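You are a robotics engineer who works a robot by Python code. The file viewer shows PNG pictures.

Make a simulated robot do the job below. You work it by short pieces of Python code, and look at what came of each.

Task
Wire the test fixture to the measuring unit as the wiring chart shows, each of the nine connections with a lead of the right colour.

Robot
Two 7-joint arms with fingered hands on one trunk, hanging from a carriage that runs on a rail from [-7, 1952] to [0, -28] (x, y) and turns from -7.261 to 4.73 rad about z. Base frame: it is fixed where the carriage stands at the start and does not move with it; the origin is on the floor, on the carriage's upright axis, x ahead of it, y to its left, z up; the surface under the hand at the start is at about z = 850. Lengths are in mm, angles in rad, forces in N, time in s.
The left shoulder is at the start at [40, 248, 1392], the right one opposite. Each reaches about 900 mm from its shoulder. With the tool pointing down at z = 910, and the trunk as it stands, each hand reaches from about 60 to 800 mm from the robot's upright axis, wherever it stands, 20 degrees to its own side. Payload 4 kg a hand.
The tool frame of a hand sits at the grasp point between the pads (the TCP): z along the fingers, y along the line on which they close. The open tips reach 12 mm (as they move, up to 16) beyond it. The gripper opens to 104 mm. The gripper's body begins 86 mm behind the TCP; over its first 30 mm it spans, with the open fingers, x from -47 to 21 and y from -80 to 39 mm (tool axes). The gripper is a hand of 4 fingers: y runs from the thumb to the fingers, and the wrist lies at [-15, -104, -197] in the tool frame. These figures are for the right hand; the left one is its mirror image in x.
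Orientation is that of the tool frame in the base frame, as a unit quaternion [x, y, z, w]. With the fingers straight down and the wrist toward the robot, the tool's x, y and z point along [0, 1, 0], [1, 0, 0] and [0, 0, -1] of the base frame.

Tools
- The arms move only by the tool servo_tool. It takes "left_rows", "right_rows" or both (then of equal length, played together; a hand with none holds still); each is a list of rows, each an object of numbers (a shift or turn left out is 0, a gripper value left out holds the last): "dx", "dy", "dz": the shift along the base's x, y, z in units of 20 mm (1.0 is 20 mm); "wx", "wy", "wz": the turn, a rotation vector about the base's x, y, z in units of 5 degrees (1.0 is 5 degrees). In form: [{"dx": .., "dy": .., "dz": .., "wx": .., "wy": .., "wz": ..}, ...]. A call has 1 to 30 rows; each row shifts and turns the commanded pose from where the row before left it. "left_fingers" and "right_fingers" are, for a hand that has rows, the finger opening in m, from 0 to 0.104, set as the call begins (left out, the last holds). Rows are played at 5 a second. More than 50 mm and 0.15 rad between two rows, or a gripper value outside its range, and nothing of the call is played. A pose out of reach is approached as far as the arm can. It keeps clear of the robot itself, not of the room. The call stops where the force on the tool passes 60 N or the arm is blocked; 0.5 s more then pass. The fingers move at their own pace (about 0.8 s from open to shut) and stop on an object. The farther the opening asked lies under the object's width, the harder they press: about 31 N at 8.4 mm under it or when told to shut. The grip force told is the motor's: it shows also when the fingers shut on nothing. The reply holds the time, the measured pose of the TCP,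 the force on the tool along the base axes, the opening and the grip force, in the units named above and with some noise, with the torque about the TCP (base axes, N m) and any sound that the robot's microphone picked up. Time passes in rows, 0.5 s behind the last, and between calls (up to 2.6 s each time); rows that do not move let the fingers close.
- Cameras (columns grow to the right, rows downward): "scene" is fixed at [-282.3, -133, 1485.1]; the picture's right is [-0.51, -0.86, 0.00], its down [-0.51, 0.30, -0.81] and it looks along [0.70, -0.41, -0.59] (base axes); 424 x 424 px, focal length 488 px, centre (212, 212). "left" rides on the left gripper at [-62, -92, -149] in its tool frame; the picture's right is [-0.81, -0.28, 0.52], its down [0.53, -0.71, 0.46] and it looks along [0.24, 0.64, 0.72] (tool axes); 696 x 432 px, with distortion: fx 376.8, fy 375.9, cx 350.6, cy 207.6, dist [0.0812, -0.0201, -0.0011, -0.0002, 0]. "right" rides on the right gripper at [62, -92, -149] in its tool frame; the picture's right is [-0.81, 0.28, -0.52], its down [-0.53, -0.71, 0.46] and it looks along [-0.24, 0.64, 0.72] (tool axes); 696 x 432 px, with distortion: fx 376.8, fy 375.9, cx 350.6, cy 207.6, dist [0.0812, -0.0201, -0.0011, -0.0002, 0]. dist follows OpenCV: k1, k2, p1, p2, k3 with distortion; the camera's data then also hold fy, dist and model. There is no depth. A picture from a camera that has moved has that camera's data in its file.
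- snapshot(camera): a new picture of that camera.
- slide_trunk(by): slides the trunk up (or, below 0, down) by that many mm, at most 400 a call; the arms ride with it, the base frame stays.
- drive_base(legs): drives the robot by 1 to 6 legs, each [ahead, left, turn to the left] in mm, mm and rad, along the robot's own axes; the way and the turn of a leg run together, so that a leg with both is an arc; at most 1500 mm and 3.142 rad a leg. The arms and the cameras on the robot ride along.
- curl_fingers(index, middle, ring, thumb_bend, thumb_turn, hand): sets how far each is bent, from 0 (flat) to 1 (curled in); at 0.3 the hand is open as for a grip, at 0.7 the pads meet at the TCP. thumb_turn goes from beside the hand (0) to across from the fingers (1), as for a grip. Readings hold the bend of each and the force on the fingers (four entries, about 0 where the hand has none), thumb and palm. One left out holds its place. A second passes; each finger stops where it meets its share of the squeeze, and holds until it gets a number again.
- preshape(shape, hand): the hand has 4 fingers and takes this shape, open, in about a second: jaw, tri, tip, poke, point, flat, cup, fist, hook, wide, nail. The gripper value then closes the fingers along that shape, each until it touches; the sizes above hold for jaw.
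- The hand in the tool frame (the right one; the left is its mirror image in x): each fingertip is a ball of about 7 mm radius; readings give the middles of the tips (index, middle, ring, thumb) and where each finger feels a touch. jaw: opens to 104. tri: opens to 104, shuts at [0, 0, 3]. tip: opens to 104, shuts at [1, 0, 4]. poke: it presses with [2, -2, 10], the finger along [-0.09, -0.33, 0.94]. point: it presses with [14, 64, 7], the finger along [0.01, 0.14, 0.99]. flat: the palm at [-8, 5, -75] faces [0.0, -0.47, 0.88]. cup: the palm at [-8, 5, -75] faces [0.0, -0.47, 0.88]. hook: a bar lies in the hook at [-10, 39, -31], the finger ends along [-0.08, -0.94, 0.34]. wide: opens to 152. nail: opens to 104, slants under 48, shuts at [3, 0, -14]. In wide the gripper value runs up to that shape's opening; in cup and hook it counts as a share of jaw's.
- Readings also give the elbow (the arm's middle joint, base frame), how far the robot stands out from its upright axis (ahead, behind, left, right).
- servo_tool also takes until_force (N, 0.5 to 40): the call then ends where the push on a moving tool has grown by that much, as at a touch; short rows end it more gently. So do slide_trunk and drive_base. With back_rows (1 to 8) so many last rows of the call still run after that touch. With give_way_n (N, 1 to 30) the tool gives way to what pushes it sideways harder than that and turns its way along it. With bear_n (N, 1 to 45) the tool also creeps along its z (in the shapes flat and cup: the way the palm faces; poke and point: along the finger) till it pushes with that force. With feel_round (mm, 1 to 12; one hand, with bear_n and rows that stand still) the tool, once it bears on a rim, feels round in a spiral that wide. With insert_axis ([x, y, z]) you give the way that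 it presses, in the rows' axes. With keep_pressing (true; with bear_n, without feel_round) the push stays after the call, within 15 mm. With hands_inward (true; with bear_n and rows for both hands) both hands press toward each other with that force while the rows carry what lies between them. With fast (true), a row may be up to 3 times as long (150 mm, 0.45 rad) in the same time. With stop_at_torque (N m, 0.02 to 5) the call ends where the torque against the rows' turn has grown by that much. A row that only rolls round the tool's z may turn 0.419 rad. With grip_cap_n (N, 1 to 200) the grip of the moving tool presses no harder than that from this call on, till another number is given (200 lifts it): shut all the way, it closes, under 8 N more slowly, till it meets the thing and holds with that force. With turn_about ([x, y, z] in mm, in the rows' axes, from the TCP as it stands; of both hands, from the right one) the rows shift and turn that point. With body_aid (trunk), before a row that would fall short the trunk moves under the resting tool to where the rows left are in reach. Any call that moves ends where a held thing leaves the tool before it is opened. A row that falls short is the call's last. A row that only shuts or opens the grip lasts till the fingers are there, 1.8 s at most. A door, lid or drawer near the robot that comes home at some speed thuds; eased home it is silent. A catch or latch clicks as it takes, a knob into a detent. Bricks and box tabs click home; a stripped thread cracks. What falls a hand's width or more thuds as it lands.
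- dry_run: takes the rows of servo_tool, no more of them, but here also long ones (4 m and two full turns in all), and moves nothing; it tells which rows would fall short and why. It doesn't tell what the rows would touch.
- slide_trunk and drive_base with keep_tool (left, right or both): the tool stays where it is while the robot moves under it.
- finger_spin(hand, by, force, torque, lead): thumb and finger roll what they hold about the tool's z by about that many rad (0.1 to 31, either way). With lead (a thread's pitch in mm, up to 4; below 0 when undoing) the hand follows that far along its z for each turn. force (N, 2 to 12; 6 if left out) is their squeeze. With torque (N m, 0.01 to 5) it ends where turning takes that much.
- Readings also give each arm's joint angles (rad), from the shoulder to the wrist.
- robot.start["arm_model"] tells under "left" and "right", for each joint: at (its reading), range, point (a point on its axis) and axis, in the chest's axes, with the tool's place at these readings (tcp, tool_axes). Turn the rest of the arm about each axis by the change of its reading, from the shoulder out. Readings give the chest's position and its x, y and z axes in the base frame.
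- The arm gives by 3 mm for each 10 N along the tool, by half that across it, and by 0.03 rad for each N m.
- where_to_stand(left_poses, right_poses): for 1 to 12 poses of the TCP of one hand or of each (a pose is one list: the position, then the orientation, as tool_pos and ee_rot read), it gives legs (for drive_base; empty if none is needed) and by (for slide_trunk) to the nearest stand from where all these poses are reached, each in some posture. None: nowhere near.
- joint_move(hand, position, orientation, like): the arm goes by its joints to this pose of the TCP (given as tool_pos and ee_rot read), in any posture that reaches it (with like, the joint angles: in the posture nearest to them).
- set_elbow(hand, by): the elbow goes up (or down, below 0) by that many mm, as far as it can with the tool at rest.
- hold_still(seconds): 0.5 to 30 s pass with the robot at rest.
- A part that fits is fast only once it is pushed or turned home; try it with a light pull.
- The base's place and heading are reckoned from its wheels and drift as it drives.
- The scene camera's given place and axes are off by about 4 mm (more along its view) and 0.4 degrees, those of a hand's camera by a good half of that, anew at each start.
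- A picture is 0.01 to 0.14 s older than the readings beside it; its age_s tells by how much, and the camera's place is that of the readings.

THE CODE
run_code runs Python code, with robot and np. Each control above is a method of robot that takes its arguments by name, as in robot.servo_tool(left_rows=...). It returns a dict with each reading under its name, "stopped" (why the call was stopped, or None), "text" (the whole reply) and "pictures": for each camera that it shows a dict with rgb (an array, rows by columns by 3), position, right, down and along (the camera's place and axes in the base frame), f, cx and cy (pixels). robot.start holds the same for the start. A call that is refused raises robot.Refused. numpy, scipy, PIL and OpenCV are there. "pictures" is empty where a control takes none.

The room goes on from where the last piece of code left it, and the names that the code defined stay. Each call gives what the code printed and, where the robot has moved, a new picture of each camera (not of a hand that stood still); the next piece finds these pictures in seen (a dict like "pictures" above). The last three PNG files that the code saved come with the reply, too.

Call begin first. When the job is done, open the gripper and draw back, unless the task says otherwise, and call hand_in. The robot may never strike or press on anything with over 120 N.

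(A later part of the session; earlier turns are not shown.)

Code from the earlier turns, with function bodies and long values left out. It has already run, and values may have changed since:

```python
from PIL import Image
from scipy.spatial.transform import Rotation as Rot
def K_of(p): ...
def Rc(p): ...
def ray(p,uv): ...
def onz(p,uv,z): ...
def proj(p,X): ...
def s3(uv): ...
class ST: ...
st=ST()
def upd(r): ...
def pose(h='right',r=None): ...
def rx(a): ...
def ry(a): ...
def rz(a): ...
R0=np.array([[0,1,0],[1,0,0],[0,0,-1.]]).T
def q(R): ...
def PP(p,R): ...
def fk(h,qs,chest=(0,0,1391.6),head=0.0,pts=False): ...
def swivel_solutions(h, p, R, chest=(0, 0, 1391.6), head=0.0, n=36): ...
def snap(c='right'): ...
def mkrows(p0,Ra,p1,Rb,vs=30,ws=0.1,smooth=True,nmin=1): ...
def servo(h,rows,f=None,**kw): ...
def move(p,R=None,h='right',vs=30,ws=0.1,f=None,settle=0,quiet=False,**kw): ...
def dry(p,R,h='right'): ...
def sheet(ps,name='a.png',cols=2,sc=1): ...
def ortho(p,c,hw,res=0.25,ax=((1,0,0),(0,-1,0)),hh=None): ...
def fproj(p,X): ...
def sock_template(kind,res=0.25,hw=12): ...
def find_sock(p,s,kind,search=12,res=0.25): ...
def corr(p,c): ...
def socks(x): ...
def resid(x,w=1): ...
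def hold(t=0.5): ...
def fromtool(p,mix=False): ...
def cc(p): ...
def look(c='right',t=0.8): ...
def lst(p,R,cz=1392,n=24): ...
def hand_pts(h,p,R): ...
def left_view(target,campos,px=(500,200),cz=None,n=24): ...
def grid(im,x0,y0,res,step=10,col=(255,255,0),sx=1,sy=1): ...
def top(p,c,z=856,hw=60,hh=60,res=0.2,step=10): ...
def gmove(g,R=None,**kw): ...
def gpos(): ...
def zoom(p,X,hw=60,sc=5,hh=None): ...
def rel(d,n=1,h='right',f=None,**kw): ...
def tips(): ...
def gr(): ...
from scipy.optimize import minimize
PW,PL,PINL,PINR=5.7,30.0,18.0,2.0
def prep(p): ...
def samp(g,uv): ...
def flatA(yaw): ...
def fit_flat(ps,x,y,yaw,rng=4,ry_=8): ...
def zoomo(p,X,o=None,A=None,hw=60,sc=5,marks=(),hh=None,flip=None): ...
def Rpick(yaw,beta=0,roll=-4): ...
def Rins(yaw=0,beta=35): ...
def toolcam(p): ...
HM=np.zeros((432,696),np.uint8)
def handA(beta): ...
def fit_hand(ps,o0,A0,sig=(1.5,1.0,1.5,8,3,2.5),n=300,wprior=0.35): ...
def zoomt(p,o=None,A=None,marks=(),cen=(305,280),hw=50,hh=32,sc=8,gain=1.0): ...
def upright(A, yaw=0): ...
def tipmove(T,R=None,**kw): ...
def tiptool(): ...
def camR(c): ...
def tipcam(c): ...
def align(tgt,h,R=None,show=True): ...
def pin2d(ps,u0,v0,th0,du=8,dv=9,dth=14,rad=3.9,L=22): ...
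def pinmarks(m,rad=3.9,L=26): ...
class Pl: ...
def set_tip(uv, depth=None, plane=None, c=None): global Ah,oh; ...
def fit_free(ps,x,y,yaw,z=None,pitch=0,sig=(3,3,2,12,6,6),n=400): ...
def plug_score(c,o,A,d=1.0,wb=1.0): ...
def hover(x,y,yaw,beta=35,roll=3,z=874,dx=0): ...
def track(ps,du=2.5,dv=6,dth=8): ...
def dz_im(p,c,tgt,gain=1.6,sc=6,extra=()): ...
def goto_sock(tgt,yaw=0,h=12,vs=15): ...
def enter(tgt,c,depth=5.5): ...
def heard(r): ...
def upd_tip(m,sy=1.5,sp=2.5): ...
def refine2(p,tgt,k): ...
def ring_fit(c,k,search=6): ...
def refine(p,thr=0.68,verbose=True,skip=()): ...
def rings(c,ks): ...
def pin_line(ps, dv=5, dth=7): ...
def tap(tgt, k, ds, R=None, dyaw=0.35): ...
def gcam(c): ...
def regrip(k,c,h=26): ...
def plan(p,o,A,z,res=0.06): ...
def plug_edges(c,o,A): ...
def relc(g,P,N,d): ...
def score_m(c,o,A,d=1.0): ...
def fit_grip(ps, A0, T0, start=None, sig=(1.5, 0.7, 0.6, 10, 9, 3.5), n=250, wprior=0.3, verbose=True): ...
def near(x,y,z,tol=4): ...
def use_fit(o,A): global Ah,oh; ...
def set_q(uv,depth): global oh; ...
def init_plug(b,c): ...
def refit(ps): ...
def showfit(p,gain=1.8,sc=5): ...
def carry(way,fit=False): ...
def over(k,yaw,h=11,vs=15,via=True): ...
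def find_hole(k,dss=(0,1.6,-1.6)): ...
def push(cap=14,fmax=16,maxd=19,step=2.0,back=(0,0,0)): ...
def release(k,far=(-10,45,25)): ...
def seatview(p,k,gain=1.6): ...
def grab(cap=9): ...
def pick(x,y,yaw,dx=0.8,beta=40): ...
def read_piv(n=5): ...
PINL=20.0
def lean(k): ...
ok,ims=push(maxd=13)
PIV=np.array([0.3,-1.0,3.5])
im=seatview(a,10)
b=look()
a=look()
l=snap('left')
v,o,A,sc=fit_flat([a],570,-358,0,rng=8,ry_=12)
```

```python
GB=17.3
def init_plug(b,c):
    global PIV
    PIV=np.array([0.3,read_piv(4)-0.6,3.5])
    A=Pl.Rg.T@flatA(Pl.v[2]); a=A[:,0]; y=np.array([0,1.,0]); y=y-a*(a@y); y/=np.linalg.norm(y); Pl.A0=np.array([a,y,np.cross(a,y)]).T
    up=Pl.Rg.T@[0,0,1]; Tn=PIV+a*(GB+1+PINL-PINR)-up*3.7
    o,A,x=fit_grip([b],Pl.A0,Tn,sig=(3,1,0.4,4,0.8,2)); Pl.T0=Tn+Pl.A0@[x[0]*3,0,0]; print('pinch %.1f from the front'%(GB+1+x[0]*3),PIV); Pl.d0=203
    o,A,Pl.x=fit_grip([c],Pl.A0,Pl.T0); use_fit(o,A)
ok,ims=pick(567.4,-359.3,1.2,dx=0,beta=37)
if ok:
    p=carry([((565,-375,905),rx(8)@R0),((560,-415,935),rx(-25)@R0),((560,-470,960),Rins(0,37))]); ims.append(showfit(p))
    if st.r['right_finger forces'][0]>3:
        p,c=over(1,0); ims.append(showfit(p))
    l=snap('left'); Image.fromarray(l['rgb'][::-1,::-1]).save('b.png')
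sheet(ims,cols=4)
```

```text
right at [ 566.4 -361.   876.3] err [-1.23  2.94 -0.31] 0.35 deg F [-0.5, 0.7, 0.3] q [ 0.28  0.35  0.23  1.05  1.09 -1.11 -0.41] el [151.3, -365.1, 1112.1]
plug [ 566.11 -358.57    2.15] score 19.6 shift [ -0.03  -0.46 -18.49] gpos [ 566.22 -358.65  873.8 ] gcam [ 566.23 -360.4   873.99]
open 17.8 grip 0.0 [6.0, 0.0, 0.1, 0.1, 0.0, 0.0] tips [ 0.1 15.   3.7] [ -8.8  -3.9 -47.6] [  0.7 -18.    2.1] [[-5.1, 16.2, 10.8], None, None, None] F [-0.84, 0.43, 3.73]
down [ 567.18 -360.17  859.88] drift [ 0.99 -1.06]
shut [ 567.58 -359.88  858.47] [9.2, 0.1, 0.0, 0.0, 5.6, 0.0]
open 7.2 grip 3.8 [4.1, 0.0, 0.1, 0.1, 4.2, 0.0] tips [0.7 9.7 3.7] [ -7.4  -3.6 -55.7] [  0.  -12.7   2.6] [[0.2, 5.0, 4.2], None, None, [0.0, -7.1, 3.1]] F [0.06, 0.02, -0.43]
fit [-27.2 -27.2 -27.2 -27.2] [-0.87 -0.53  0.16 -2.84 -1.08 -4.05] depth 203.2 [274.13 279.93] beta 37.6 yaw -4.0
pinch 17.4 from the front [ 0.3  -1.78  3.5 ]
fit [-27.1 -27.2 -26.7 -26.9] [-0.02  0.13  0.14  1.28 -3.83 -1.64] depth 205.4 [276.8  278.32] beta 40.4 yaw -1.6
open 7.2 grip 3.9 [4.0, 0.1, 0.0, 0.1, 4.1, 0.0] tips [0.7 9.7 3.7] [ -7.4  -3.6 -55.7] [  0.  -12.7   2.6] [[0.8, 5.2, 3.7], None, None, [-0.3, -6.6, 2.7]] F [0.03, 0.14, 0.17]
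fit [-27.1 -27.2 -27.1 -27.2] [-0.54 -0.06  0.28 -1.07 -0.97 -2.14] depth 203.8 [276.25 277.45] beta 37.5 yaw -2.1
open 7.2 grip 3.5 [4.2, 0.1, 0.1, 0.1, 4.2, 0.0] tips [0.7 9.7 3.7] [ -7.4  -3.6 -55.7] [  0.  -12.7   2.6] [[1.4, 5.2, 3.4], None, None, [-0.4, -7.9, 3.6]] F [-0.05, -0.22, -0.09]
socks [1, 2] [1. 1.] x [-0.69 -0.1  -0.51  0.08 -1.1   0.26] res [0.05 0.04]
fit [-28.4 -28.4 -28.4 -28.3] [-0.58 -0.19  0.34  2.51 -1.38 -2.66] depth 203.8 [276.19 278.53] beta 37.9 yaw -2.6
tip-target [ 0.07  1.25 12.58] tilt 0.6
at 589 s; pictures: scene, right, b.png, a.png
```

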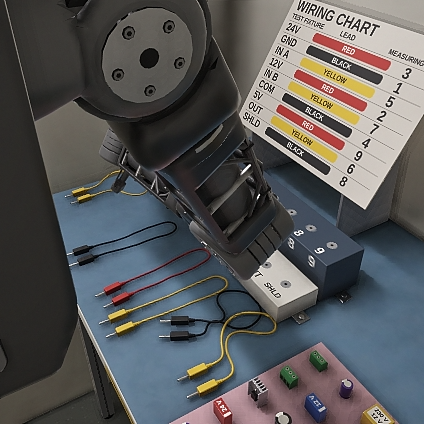

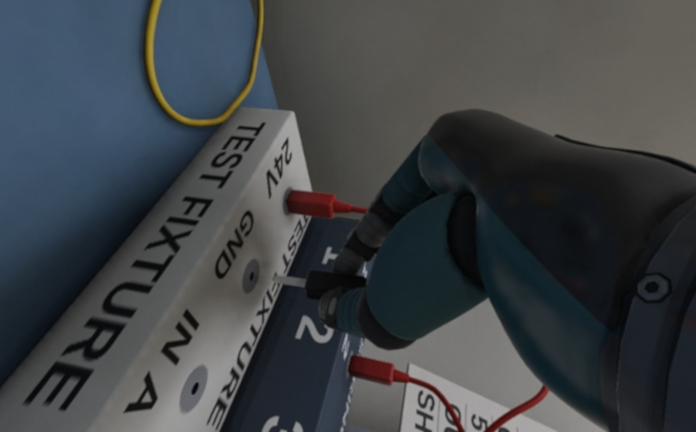

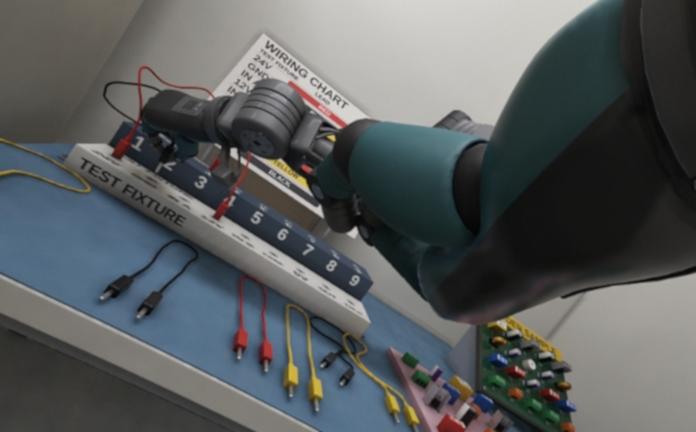

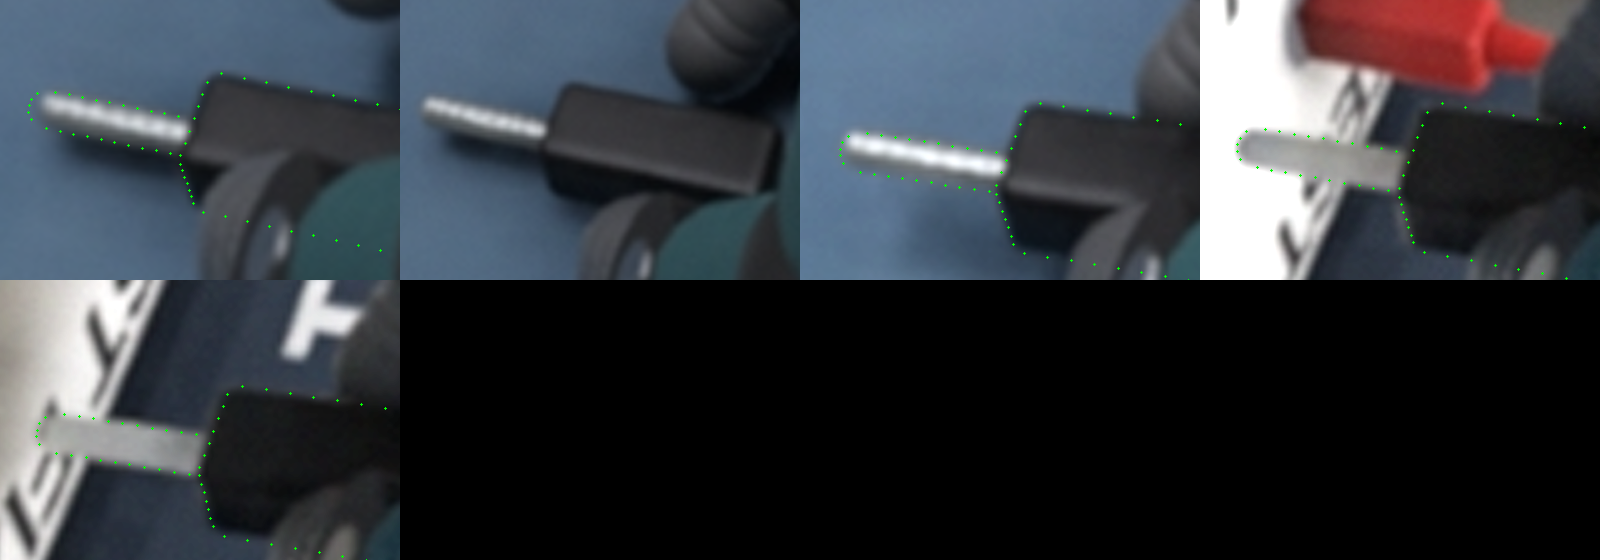

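```python
DB=3.0
def quick_fit(p):
    prep(p); c=toolcam(p); o0_,A0_=Pl.fit; d=o0_-c['position']; d/=np.linalg.norm(d); a=A0_[:,0]; s_=np.cross(d,a); s_/=np.linalg.norm(s_); ax=np.cross(a,s_)
    def mk(v):
        Rm=Rot.from_rotvec(ax*np.radians(v[0])).as_matrix(); return PIV+Rm@(o0_-PIV)+s_*v[1]+a*v[2],Rm@A0_
    f=lambda v: -score_m(c,*mk(v))+0.3*((v[0]/3)**2+(v[1]/0.6)**2+(v[2]/0.8)**2)
    g=[np.array([t,0,0.]) for t in np.arange(-6,6.1,1)]; t=min(g,key=f)
    r=minimize(f,t,method='Nelder-Mead',options=dict(xatol=0.03,fatol=0.02,maxfev=150,initial_simplex=t+np.r_[np.zeros((1,3)),np.diag([0.7,0.3,0.4])]))
    use_fit(*mk(r.x)); return r.x,-r.fun
def tap(tgt,k,ds,sd=0):
    for i in range(4):
        p=look(t=0.6); c,ob=refine(p,verbose=False); x,sc=quick_fit(p)
        rh=ray(c,[Pl.m[:2]])[0]; rh[2]=0; rh/=np.linalg.norm(rh); lat=np.array([-rh[1],rh[0],0])
        e=tipcam(c)-tgt-ds*rh-sd*lat; print('   e along %.1f side %.1f z %.1f'%(e@rh,e@lat,e[2]),'pin',Pl.m,'%.0f'%sc,[o[0] for o in ob])
        if (abs(e@rh)<0.9 and abs(e@lat)<0.7 and e[2]<5) or i==3: break
        rel(np.array([0,0,3])-e,2 if e[2]<6 else 4)
    z=e[2]+5.5; n=9; d=np.array([-e[0],-e[1],0])
    r=servo('right',[dict(dx=d[0]/20,dy=d[1]/20)]+[dict(dz=-z/n/20)]*n,until_force=1.8)
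    p3=look(t=0.6); c3,ob=refine(p3,verbose=False); e=tipcam(c3)-tgt; F=st.r['right_mean force']
    print(' tap ds %.1f -> along %.1f side %.1f z %.1f'%(ds,e@rh,e@lat,e[2]),F); Pl.e=e
    im=zoomt(p3,gain=2.0,cen=(290,Pl.m[1]+2),hw=30,hh=20,sc=5,marks=rings(c3,[k]))
    return e[2]<-3.6,im
def push(cap=14,fmax=16,maxd=21,step=2.0):
    z0=tiptool()[2]; ims=[]; F=np.array(st.r.get('right_mean force',[0,0,0])); ok=False; up=False; log=[]; jam=0
    for i in range(26):
        d=np.clip(F[:2]*0.3,-0.6,0.6); tr=z0-tiptool()[2]
        if not up and F[2]>8.5 and tr<5.5 and jam<2:
            jam+=1; log.append('unjam'); rel((d[0],d[1],5),3); F=np.array(hold(0.5)['right_mean force']); continue
        go=(not up) and (tr>5.5 or F[2]>8.5); kw=dict(grip_cap_n=cap) if go else {}; up=up or go
        r=servo('right',[dict(dx=d[0]/40,dy=d[1]/40,dz=-step/40)]*2+[{}]*3,0.0 if go else None,**kw); F=np.array(r.get('right_mean force',r['right_wrist_force'])); T=np.array(r['right_fingertips']); h=heard(r)
        log.append('%.0f:%.1f'%(z0-tiptool()[2],F[2])+(str(h) if h else ''))
        if i%4==3: ims.append(zoomt(snap(),gain=1.8,cen=(315,278),sc=3))
        if any('snap' in x for x in h): ok=True; break
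        if F[2]>fmax or z0-tiptool()[2]>maxd or abs(T[0,0]-T[3,0])>8 or r['stopped']: break
    if ok:
        for j in range(3):
            r=servo('right',[dict(dz=-1.5/40)]*2+[{}]*3); F=r['right_mean force']; log.append('seat %.1f'%F[2]+(str(heard(r)) if heard(r) else ''))
            if F[2]>11.5: break
    ims.append(zoomt(snap(),gain=1.8,cen=(315,278),sc=3)); print('push',ok,' '.join(log)); gr()
    return ok,ims
def plug_in(k):
    use_fit(*Pl.fit)
    ok,ims=find_hole(k)
    if ok:
        ok,im2=push(); ims+=im2
    return ok,ims
ok,ims=plug_in(1)
if ok: a=release(1); ims.append(seatview(a,1)[::2,::2])
sheet(ims,cols=5)
```

```text
e along -1.7 side 0.7 z 12.9 pin [276.19 278.51   8.96] 29 [1, 2]
   e along 1.5 side 0.0 z 3.6 pin [276.43 278.7    8.78] 22 [1, 2]
   e along -0.4 side -0.8 z 2.8 pin [276.5  278.78   8.82] 21 [1, 2]
   e along 0.3 side 0.6 z 3.5 pin [276.48 278.62   8.91] 22 [1, 2]
 tap ds 0.0 -> along -0.2 side 0.5 z -5.4 [0.07, 0.0, 0.75]
push True 3:2.6 4:4.8 6:3.2 7:4.6 7:6.8 10:11.0 10:11.9 10:13.1 12:13.2 15:9.1['heard: snap'] seat 12.8
open 5.4 grip 13.9 [14.4, 0.0, 0.0, 0.1, 16.4, 0.0] tips [5.2 6.1 4.2] [ -8.2  -2.6 -57.7] [  2.  -13.5   3.2] [[5.8, 3.1, 3.6], None, None, [2.4, -8.3, 3.0]] F [-1.99, 0.6, 12.85]
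at 617 s; pictures: scene, right, a.png
```

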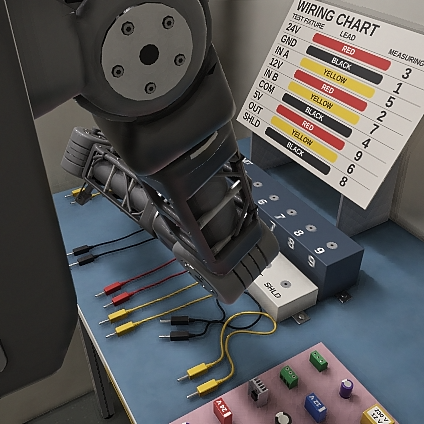

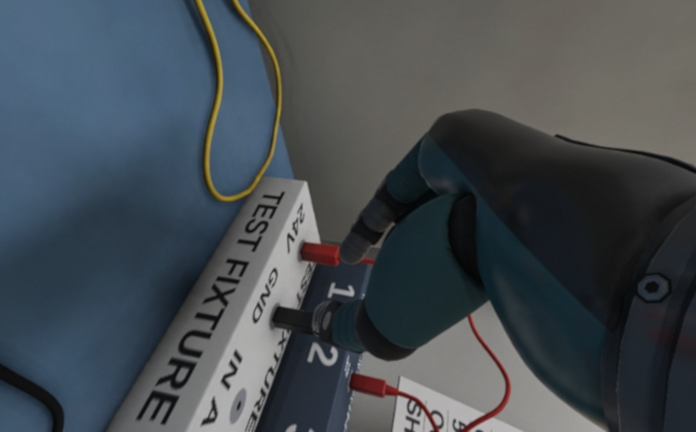

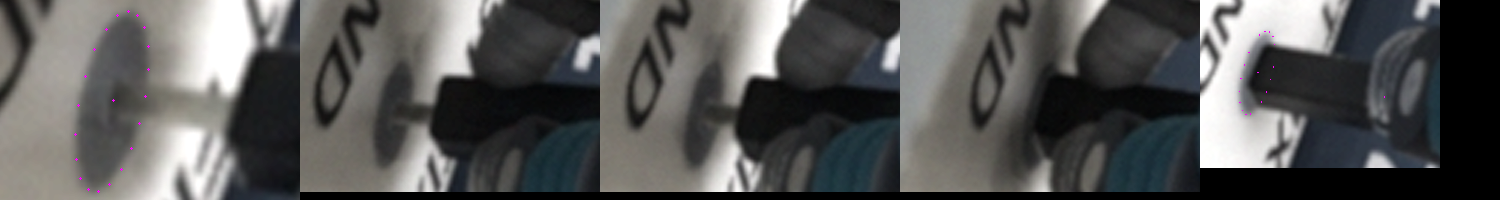

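```python
move((520,-380,1010),Rins(0,45),quiet=True); move((300,-420,1030),Rins(0,50),quiet=True); a=look()
move((300,-440,1030),rz(-35)@R0,quiet=True); b=look()
l=snap('left'); print(st.r['right_elbow'])
sheet([a,b,l['rgb'][::-1,::-1]])
```

```text
right at [ 312.3 -414.9 1028.5] err [12.3  5.1 -1.5] 0.41 deg F [0.6, -0.1, -0.2] q [-0.72  0.45  0.11  2.51 -0.37 -1.27  0.11] el [-130.7, -393.2, 1154.0]
right at [ 312.1 -420.5 1027.1] err [12.1 19.5 -2.9] 44.56 deg F [-0.2, 1.0, -0.3] q [-0.71  0.4   0.17  2.51 -0.29 -1.27  0.16] el [-133.6, -379.0, 1145.9]
[-133.6, -379.0, 1145.9]
at 623 s; pictures: scene, right, a.png
```

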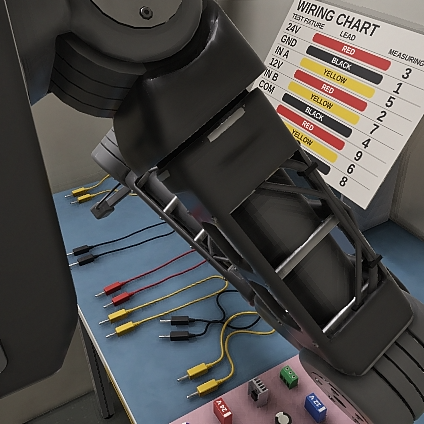

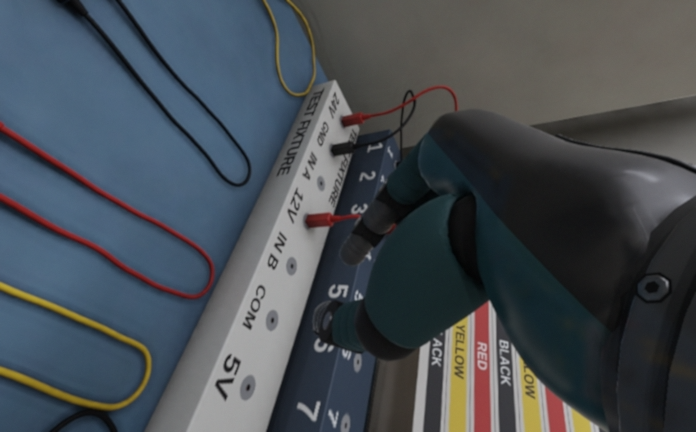

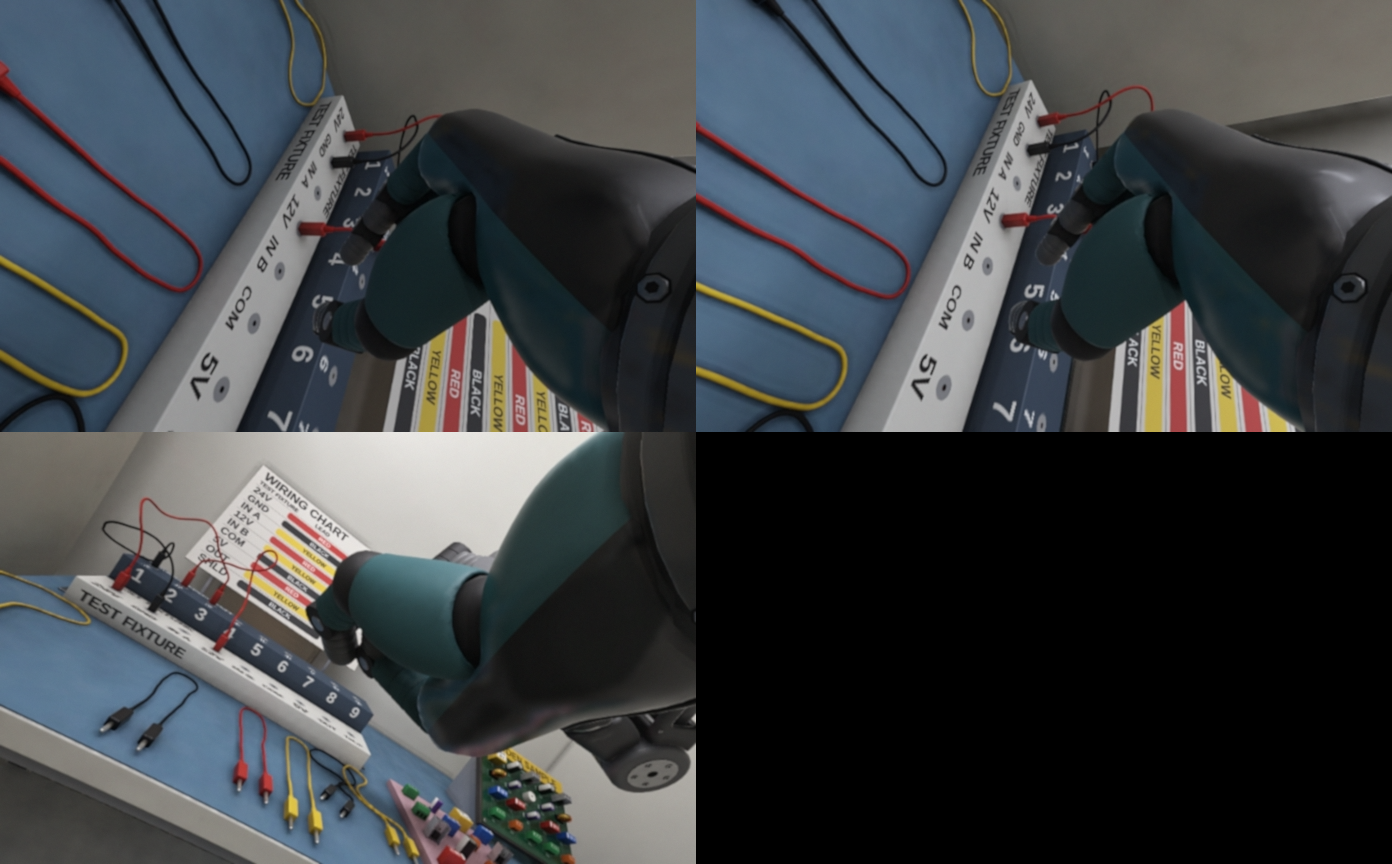

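```python
def marg(g,R,cz,cy=0,head=0):
    ss=[s for s in swivel_solutions('right',np.array(g,float),R,(0,cy,cz),head,n=24) if s[1][1]<1.35 and s[1][5]<0 and abs(s[1][2])<1.2]
    return max([s[0] for s in ss]) if ss else -1
tests={'Y1 pick':((678,-343,859),Rpick(3,40,3)),'F3':((508,-536,910),Rins(0,40)),'K2 pick':((446,-280,859),Rpick(0,40,3)),'K2 turn':((400,-400,950),rx(-25)@R0),'F6':((340,-480,965),Rins(0,40)),'U4':((430,-560,1005),Rins(8,40)),
 'Y2 pick':((250,-283,859),Rpick(0,40,3)),'Y2 look':((240,-330,940),Rpick(0,10,0)),'F8 pre':((228,-480,965),Rins(0,40)),'F9 pre':((172,-480,965),Rins(0,40)),'U9 pre':((173,-540,1005),Rins(0,40)),'K3 pick':((192,-352,859),Rpick(-25,40,3)),'Y3 pick':((87,-343,859),Rpick(0,40,3)),'Y3 look':((80,-380,940),Rpick(0,10,0)),'Y3 turn':((130,-400,950),rx(-25)@R0)}
print(list(tests))
for cy,cz,hd in ((0,1392,0),(0,1480,0),(0,1560,0),(0,1620,0),(150,1480,0),(150,1560,0),(0,1500,-0.5),(0,1560,-0.5),(100,1480,-0.5),(100,1480,-0.8),(0,1500,-0.9)):
    print(cy,cz,hd,np.array([marg(*t,cz,cy,hd) for t in tests.values()]))
```

```text
['Y1 pick', 'F3', 'K2 pick', 'K2 turn', 'F6', 'U4', 'Y2 pick', 'Y2 look', 'F8 pre', 'F9 pre', 'U9 pre', 'K3 pick', 'Y3 pick', 'Y3 look', 'Y3 turn']
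0 1392 0 [-1.    0.94  0.95  0.35  0.31  0.48  0.49  0.12  0.15  0.03  0.08  0.24  0.21  0.03 -1.  ]
0 1480 0 [-1.    1.08  1.03  0.59  0.58  0.71  0.55  0.35  0.43  0.34  0.21  0.37  0.49  0.11  0.02]
0 1560 0 [-1.    0.78  0.65  0.86  0.84  0.97  0.69  0.67  0.68  0.57  0.61  0.62  0.51  0.29  0.57]
0 1620 0 [-1.   -1.   -1.    1.1   0.92  1.2   0.7   0.82  0.78  0.67  0.74  0.7   0.63  0.31  0.75]
150 1480 0 [-1.    0.85  0.73  0.79  0.64  0.89  0.7   0.49  0.42  0.34  0.42  0.65  0.53  0.37  0.26]
150 1560 0 [-1.   -1.   -1.    1.07  1.09  1.13  0.72  0.54  0.81  0.47  0.44  0.74  0.34  0.43  0.3 ]
0 1500 -0.5 [-1.   -1.   -1.    0.91  0.93  0.99  1.03  0.64  0.67  0.59  0.52  0.92  0.78  0.52  0.42]
0 1560 -0.5 [-1.   -1.   -1.    0.8   0.94  0.87  0.85  0.85  0.9   0.81  0.73  0.83  0.91  0.73  0.63]
100 1480 -0.5 [-1.   -1.   -1.    1.03  1.    1.06  1.    0.75  0.74  0.65  0.65  0.94  0.88  0.58  0.49]
100 1480 -0.8 [-1.   -1.   -1.    0.62  0.79  0.56  0.76  0.98  0.95  0.82  0.84  0.94  0.87  0.82  0.64]
0 1500 -0.9 [-1.   -1.   -1.    0.44  0.54  0.44  0.62  0.9   0.85  0.79  0.75  0.92  1.01  0.7   0.59]
at 623 s; pictures: none, as the robot has not moved
```

```python
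move((420,-380,1000),rx(-20)@R0,quiet=True)
r=upd(robot.slide_trunk(by=90)); print(r['chest position'],r['right_tool_pos'],r['left_tool_pos'])
gmove((430,-310,935),Rpick(0,10,0),f=0.019,quiet=True); a=look()
v,o,A,sc=fit_flat([a],446,-277,0,rng=6); print(v,sc); v2,o2,A2,sc=fit_flat([a],478,-277,-2,rng=6); print(v2,sc)
ok,ims=pick(*v,dx=-0.5)
if ok:
    p=carry([((435,-310,905),rx(10)@R0),((395,-390,935),rx(-25)@R0),((345,-475,960),Rins(0,40))]); ims.append(showfit(p))
    if st.r['right_finger forces'][0]>3:
        p,c=over(5,0); ims.append(showfit(p))
    l=snap('left'); Image.fromarray(l['rgb'][::-1,::-1]).save('b.png')
sheet(ims,cols=4)
```

```text
[0.5, -0.5, 1483.2] [418.8, -381.9, 1089.6] [401.1, -82.8, 1163.0]
[ 446.59 -279.11   -0.88] 25.64952896684771
[ 478.97 -278.41   -3.22] 28.935570305581273
plug [ 446.26 -277.15   -2.06] score 21.1 shift [ -1.12   1.56 -17.94] gpos [ 445.83 -280.62  873.61] gcam [ 446.8  -280.98  873.44]
open 19.8 grip 0.1 [3.8, 0.1, 0.0, 0.0, 0.0, 0.0] tips [ 0.2 15.3  3.4] [ -8.8  -4.7 -46.8] [  0.1 -18.2   2.7] [[-4.9, 17.7, 8.5], None, None, None] F [-0.81, -0.82, 3.54]
down [ 444.23 -279.71  860.53] drift [-0.48 -0.64]
shut [ 444.53 -279.41  860.03] [7.7, 0.0, 0.1, 0.0, 5.2, 0.0]
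open 6.9 grip 4.2 [4.1, 0.0, 0.0, 0.1, 4.2, 0.0] tips [ 1.2 10.8  3.9] [ -8.2  -3.3 -54.4] [  0.9 -12.1   3. ] [[0.8, 6.6, 3.0], None, None, [0.8, -6.1, 2.8]] F [0.03, -0.17, -0.27]
fit [-28.7 -28.7 -28.8 -27.8] [-0.35  0.18  0.24 -1.26 -0.39 -1.62] depth 206.4 [276.94 276.53] beta 40.6 yaw -1.0
pinch 18.0 from the front [ 0.3  -1.04  3.5 ]
fit [-27.7 -26.9 -27.4 -27.8] [ 0.74  0.26 -0.52 -2.86 -5.2   0.36] depth 208.9 [278.57 276.81] beta 45.4 yaw 1.0
right at [ 393.1 -390.5  940.2] err [-1.9  -1.71  1.9 ] 0.41 deg F [-0.2, -0.1, 0.4] q [-0.42  0.25  0.04  1.91 -0.26 -0.86  0.1 ] el [-59.2, -330.3, 1182.4]
open 6.9 grip 3.5 [4.2, 0.0, 0.0, 0.0, 4.2, 0.0] tips [ 1.2 10.8  3.9] [ -8.2  -3.3 -54.4] [  0.9 -12.1   3. ] [[0.8, 6.7, 4.4], None, None, [0.7, -6.7, 2.2]] F [0.11, -0.19, -0.05]
fit [-31.7 -31.8 -31.7 -31.8] [ 1.48  0.08 -0.1  -8.04 -5.42  1.31] depth 209.9 [278.11 276.6 ] beta 45.7 yaw 2.0
open 6.9 grip 4.0 [4.2, 0.0, 0.0, 0.0, 4.1, 0.0] tips [ 1.2 10.8  3.9] [ -8.2  -3.3 -54.4] [  0.9 -12.1   3. ] [[1.5, 6.7, 4.2], None, None, [0.5, -6.3, 2.6]] F [0.2, 0.02, -0.35]
socks [2, 4, 5, 6, 14] [1. 1. 1. 1. 1.] x [ 1.27  0.49  0.58  2.17  0.24 -0.3 ] res [0.08 0.16 0.13 0.25 0.29]
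fit [-24.6 -24.4 -24.5 -24.5] [ 0.76  0.1   0.05 -3.72 -6.01  1.44] depth 209.9 [279.75 277.19] beta 46.2 yaw 2.1
tip-target [ 0.43  0.9  11.93] tilt 0.3
at 656 s; pictures: scene, right, left, b.png, a.png
```

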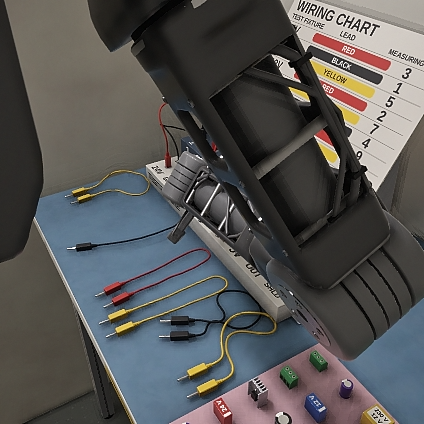

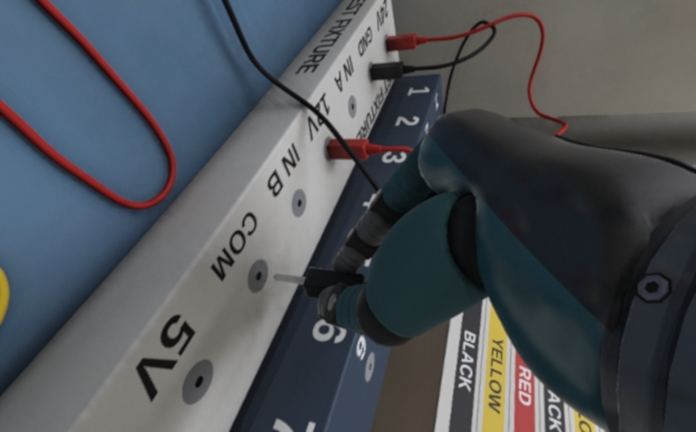

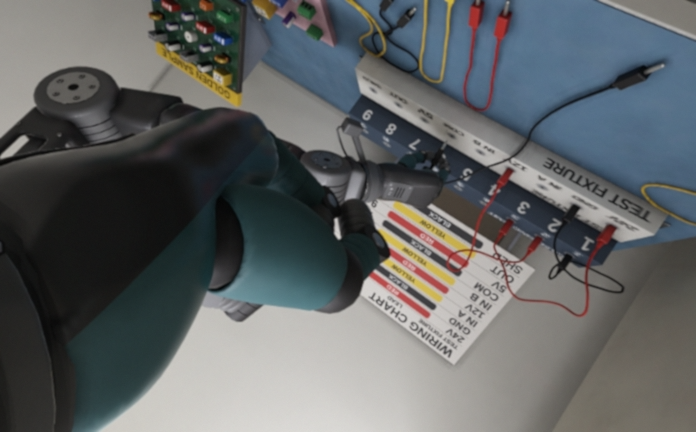

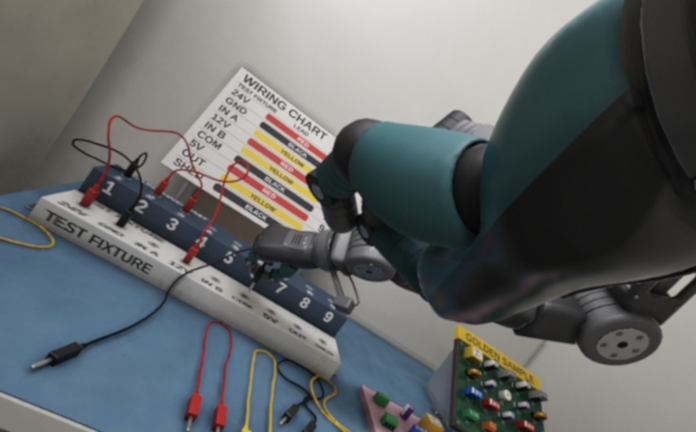

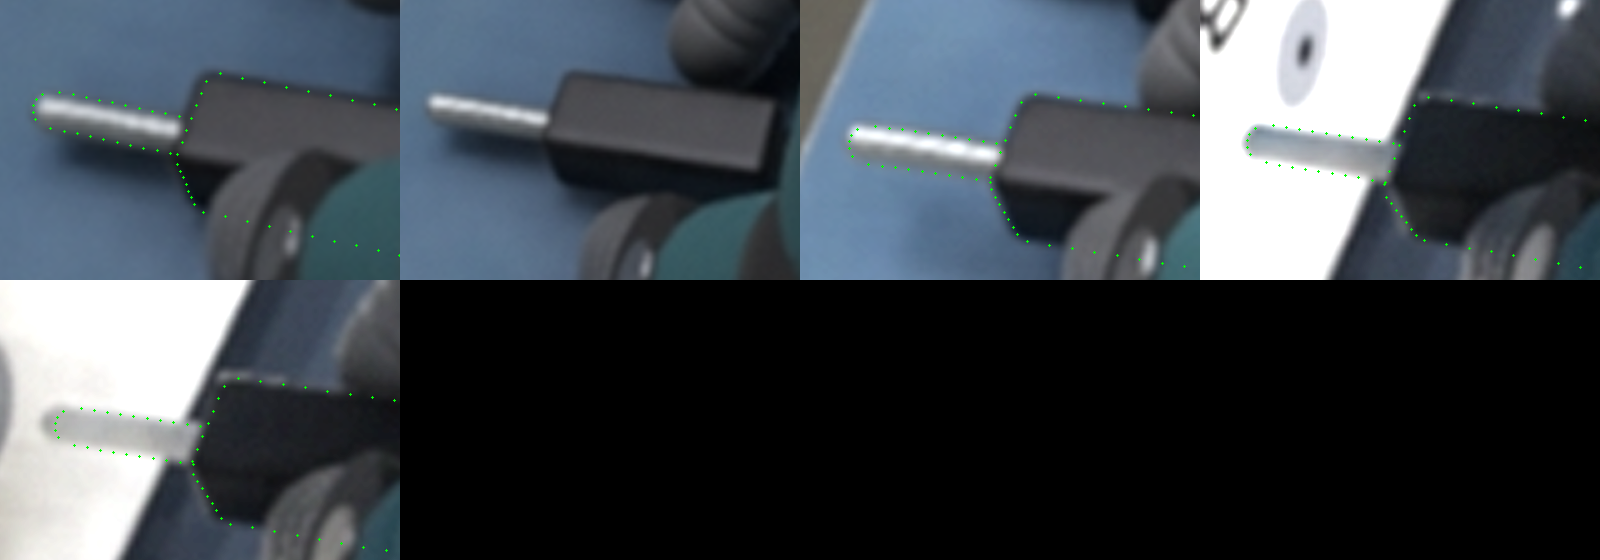

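```python
def score_m(c,o,A,d=1.0):
    g=prep(c); P,N,Wt,Q,M,ax=plug_edges(c,o,A)
    vis=1-HM[np.clip(P[:,1].round().astype(int),0,431),np.clip(P[:,0].round().astype(int),0,695)]
    wp=np.r_[np.ones(20),np.full(5,1.3)]
    return 1.5*((np.tanh(relc(g,P,N,d)/0.7)-0.25)*Wt*vis).sum()+(np.tanh(relc(g,Q,M,d)/0.5)*wp).sum()
def fit_grip(ps,A0,T0,start=None,sig=(1.5,0.7,0.5,10,9,3.0),n=250,wprior=0.35,verbose=True,sticky=True):
    cs=[]
    for p in ps: prep(p); cs.append(toolcam(p))
    sig=np.array(sig)
    def mk(v):
        Rm=A0@Rot.from_rotvec(np.radians(v[3:]*sig[3:]*[0,1,1])).as_matrix()@A0.T
        A=Rm@A0@Rot.from_rotvec(np.radians([v[3]*sig[3],0,0])).as_matrix(); T=PIV+Rm@(T0-PIV+A0@(v[:3]*sig[:3]))
        return T-A[:,0]*(PINL-PINR),A
    def f(v,d=1.0):
        o,A=mk(v); return -np.mean([score_m(c,o,A,d) for c in cs])+wprior*(v**2).sum()+(0.7*np.log(1+(v[4]*sig[4]/1.5)**2) if sticky else 0)
    rs=np.random.RandomState(1); T=rs.normal(0,1,(n,6)); T[n//2:3*n//4,4]=0; T[0]=0
    if start is not None: T[1:n//2]=start+0.35*T[1:n//2]; T[1]=start
    sc=np.array([f(t,1.5) for t in T]); res=[]
    for t in np.r_[T[np.argsort(sc)[:3]],np.zeros((1,6))]:
        res.append(minimize(f,t,method='Nelder-Mead',options=dict(xatol=0.02,fatol=0.02,maxfev=600,initial_simplex=t+np.r_[np.zeros((1,6)),np.diag([.5,.5,.5,.5,.25,.5])])))
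    b=min(res,key=lambda r:r.fun); o,A=mk(b.x); T=o+A[:,0]*(PINL-PINR); dep=np.linalg.norm(T-cs[0]['position'])
    if verbose: print('fit',np.round([r.fun for r in res],1),b.x*sig,'depth %.1f'%dep,fproj(cs[0],T)[0],'beta %.1f yaw %.1f'%(np.degrees(np.arctan2(A[2,0],A[0,0])),np.degrees(np.arcsin(A[1,0]))))
    return o,A,b.x
DB=2.4
refit([p]); im0=showfit(p)
p,c=over(5,0,h=9,via=False); im1=showfit(p)
ok,ims=plug_in(5)
if ok: a=release(5); ims.append(seatview(a,5)[::2,::2])
sheet([im0,im1]+ims,cols=4)
```

```text
fit [-25.  -25.1 -25.9 -25.7] [-0.08  0.04  0.11 -2.29 -0.28 -1.57] depth 206.2 [276.88 276.51] beta 40.5 yaw -0.9
open 7.0 grip 3.8 [4.2, 0.0, 0.1, 0.0, 4.3, 0.0] tips [ 1.2 10.8  3.9] [ -8.2  -3.3 -54.4] [  0.9 -12.1   3. ] [[0.4, 6.2, 4.1], None, None, [0.8, -6.0, 2.6]] F [0.33, 0.03, -0.23]
socks [2, 4, 5, 6, 14] [1. 1. 1. 1. 1.] x [ 0.07  0.87 -1.08  1.04 -0.6   0.13] res [0.12 0.1  0.18 0.39 0.28]
fit [-30.7 -30.6 -30.7 -30.7] [ 0.02  0.06  0.13  0.79 -0.57 -1.58] depth 206.4 [276.87 276.69] beta 40.8 yaw -0.9
tip-target [-0.61  0.21  9.89] tilt 0.1
   e along -0.4 side -0.4 z 9.9 pin [276.87 276.71   8.91] 31 [2, 4, 5, 6, 14]
   e along -1.3 side 0.9 z 3.8 pin [276.87 276.66   8.99] 24 [2, 4, 5, 6, 14]
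   e along 0.7 side -0.6 z 2.5 pin [276.87 276.66   8.99] 23 [2, 4, 5, 6, 14]
 tap ds 0.0 -> along 0.4 side -0.1 z -5.0 [0.25, -0.19, 0.79]
push True 1:1.7 1:2.8 4:2.8 6:2.5 6:6.0 8:10.2 8:13.2 10:15.0 11:15.2 13:15.7 15:15.4 18:12.3['heard: snap'] seat 17.1
open 7.6 grip 13.9 [25.0, 0.1, 0.0, 0.1, 16.6, 0.0] tips [8.3 7.5 3.8] [ -8.3  -1.9 -58.2] [  2.7 -12.7   3.2] [[9.2, 5.8, 6.5], None, None, [2.5, -8.2, 3.4]] F [-1.09, 0.38, 17.09]
at 687 s; pictures: scene, right, a.png
```

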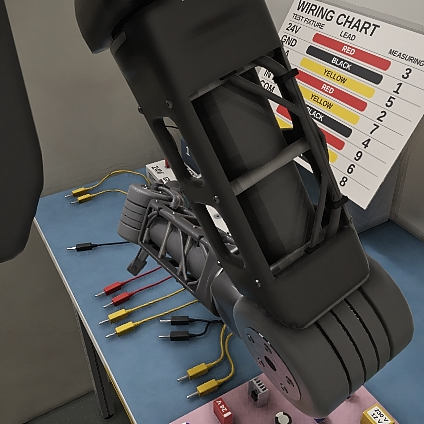

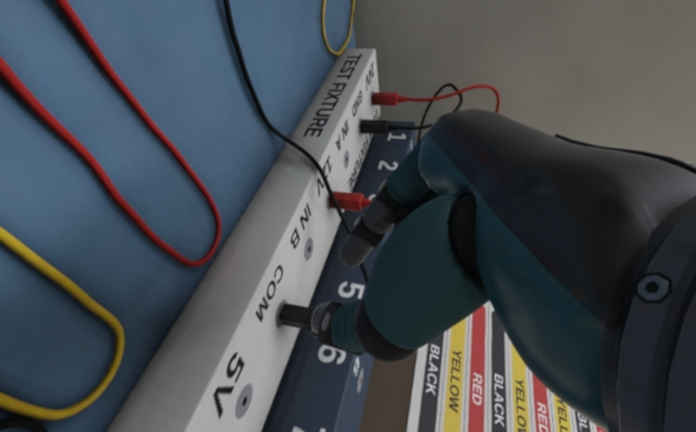

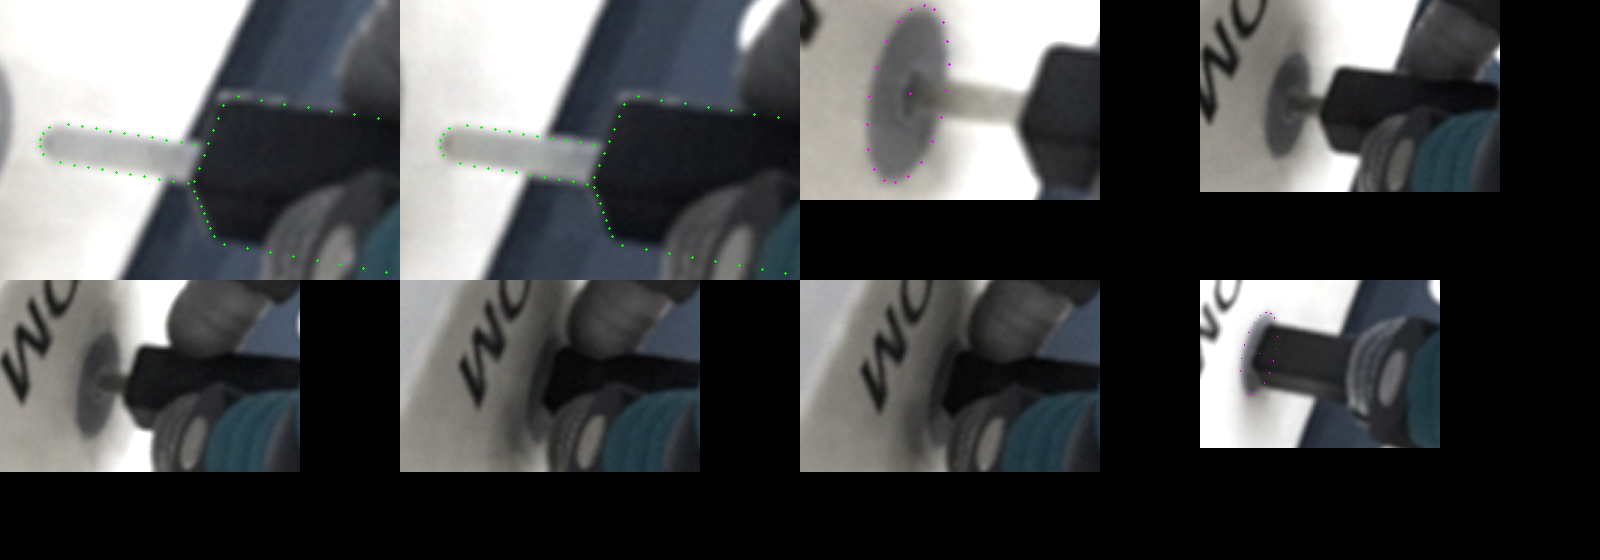

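```python
push.__defaults__=(12,16,21,2.0)
move((380,-400,1000),Rins(0,50),quiet=True)
gmove((460,-315,935),Rpick(0,10,0),f=0.019,quiet=True); a=look()
v,o,A,sc=fit_flat([a],478,-282,-4,rng=9,ry_=14); print(v,sc); ims=[zoomo(a,o,o,A,hw=50,hh=35,sc=4)]
if sc>20:
    ok,i2=pick(*v,dx=0); ims+=i2
    if ok:
        p=carry([((465,-320,910),rx(10)@R0),((430,-390,960),rx(-25)@R0),((400,-470,1000),Rins(10,40))]); ims.append(showfit(p))
        l=snap('left'); Image.fromarray(l['rgb'][::-1,::-1]).save('b.png')
sheet(ims,cols=4)
```

```text
[ 483.9  -286.81  -13.63] 20.58782557081888
plug [ 483.41 -288.25  -20.96] score 23.1 shift [ -0.24   0.19 -18.19] gpos [ 481.55 -288.74  873.23] gcam [ 482.83 -290.59  873.69]
at 696 s; pictures: scene, right, a.png
```

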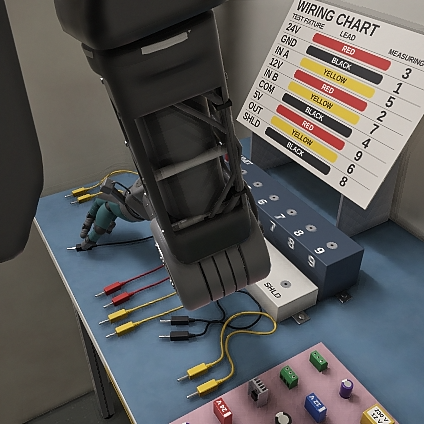

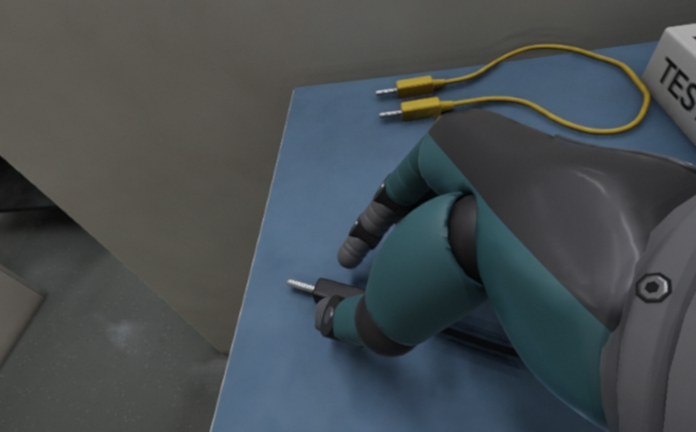

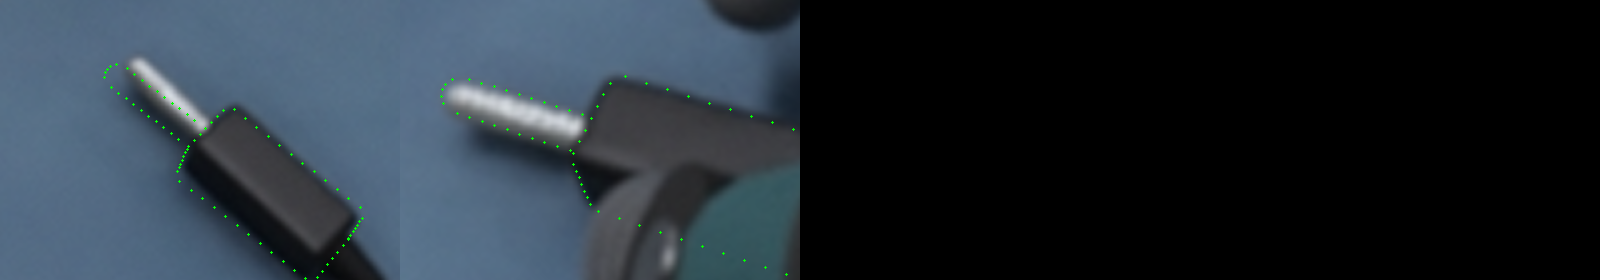

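```python
ok,ims=pick(*Pl.v,dx=0)
if ok:
    p=carry([((465,-325,910),rz(-12)@rx(10)@R0),((430,-390,960),rx(-25)@R0),((400,-470,1000),Rins(10,40))]); ims.append(showfit(p))
    l=snap('left'); Image.fromarray(l['rgb'][::-1,::-1]).save('b.png')
sheet(ims,cols=4)
```

```text
plug [ 484.22 -287.44  -20.79] score 22.9 shift [ -1.23   1.45 -18.23] gpos [ 483.05 -290.75  875.2 ] gcam [ 484.64 -291.03  873.73]
open 17.4 grip 0.2 [5.5, 0.0, 0.0, 0.0, 0.1, 0.0] tips [ 0.1 14.9  4.3] [ -8.6  -3.8 -47.7] [  0.3 -18.5   2.5] [[-4.9, 15.7, 10.9], None, None, None] F [-0.63, 0.21, 3.57]
down [ 484.48 -288.83  860.33] drift [2.67 0.47]
shut [ 484.48 -289.74  859.52] [8.2, 0.0, 0.0, 0.0, 4.6, 0.0]
open 7.2 grip 3.9 [4.0, 0.0, 0.0, 0.0, 4.1, 0.0] tips [ 0.9 10.2  4.7] [ -8.2  -3.  -55. ] [  0.6 -12.4   2.6] [[1.5, 5.3, 4.6], None, None, [0.9, -7.7, 3.0]] F [0.01, 0.06, -0.21]
fit [-29.6 -30.  -30.1 -30. ] [-0.61  1.16  0.02 -0.99 -0.72  0.27] depth 206.9 [278.55 274.28] beta 40.9 yaw 0.3
pinch 17.7 from the front [ 0.3 -1.3  3.5]
fit [-30.  -29.9 -30.  -30. ] [ 0.17  0.38 -0.09 -1.96 -1.6   0.14] depth 206.9 [277.93 276.05] beta 41.8 yaw 0.1
right at [ 466.3 -322.8  912.3] err [ 1.49  3.08 -1.09] 0.36 deg F [0.2, -0.6, 0.4] q [-0.2   0.21  0.08  1.67  0.29 -0.81  0.18] el [6.2, -321.7, 1167.2]
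open 6.2 grip 4.7 [4.1, 0.0, 0.0, 0.0, 4.1, 0.1] tips [ 0.9 10.2  4.7] [ -8.2  -3.  -55. ] [  0.7 -12.8   3.2] [[0.4, 5.0, 4.9], None, None, [1.1, -6.1, 2.8]] F [-0.07, 0.33, -0.36]
fit [-35.1 -35.4 -35.5 -35.5] [ 0.46  0.43  0.   -1.06  2.73  0.53] depth 205.2 [275.93 272.58] beta 37.5 yaw 0.5
at 716 s; pictures: scene, right, b.png, a.png
```

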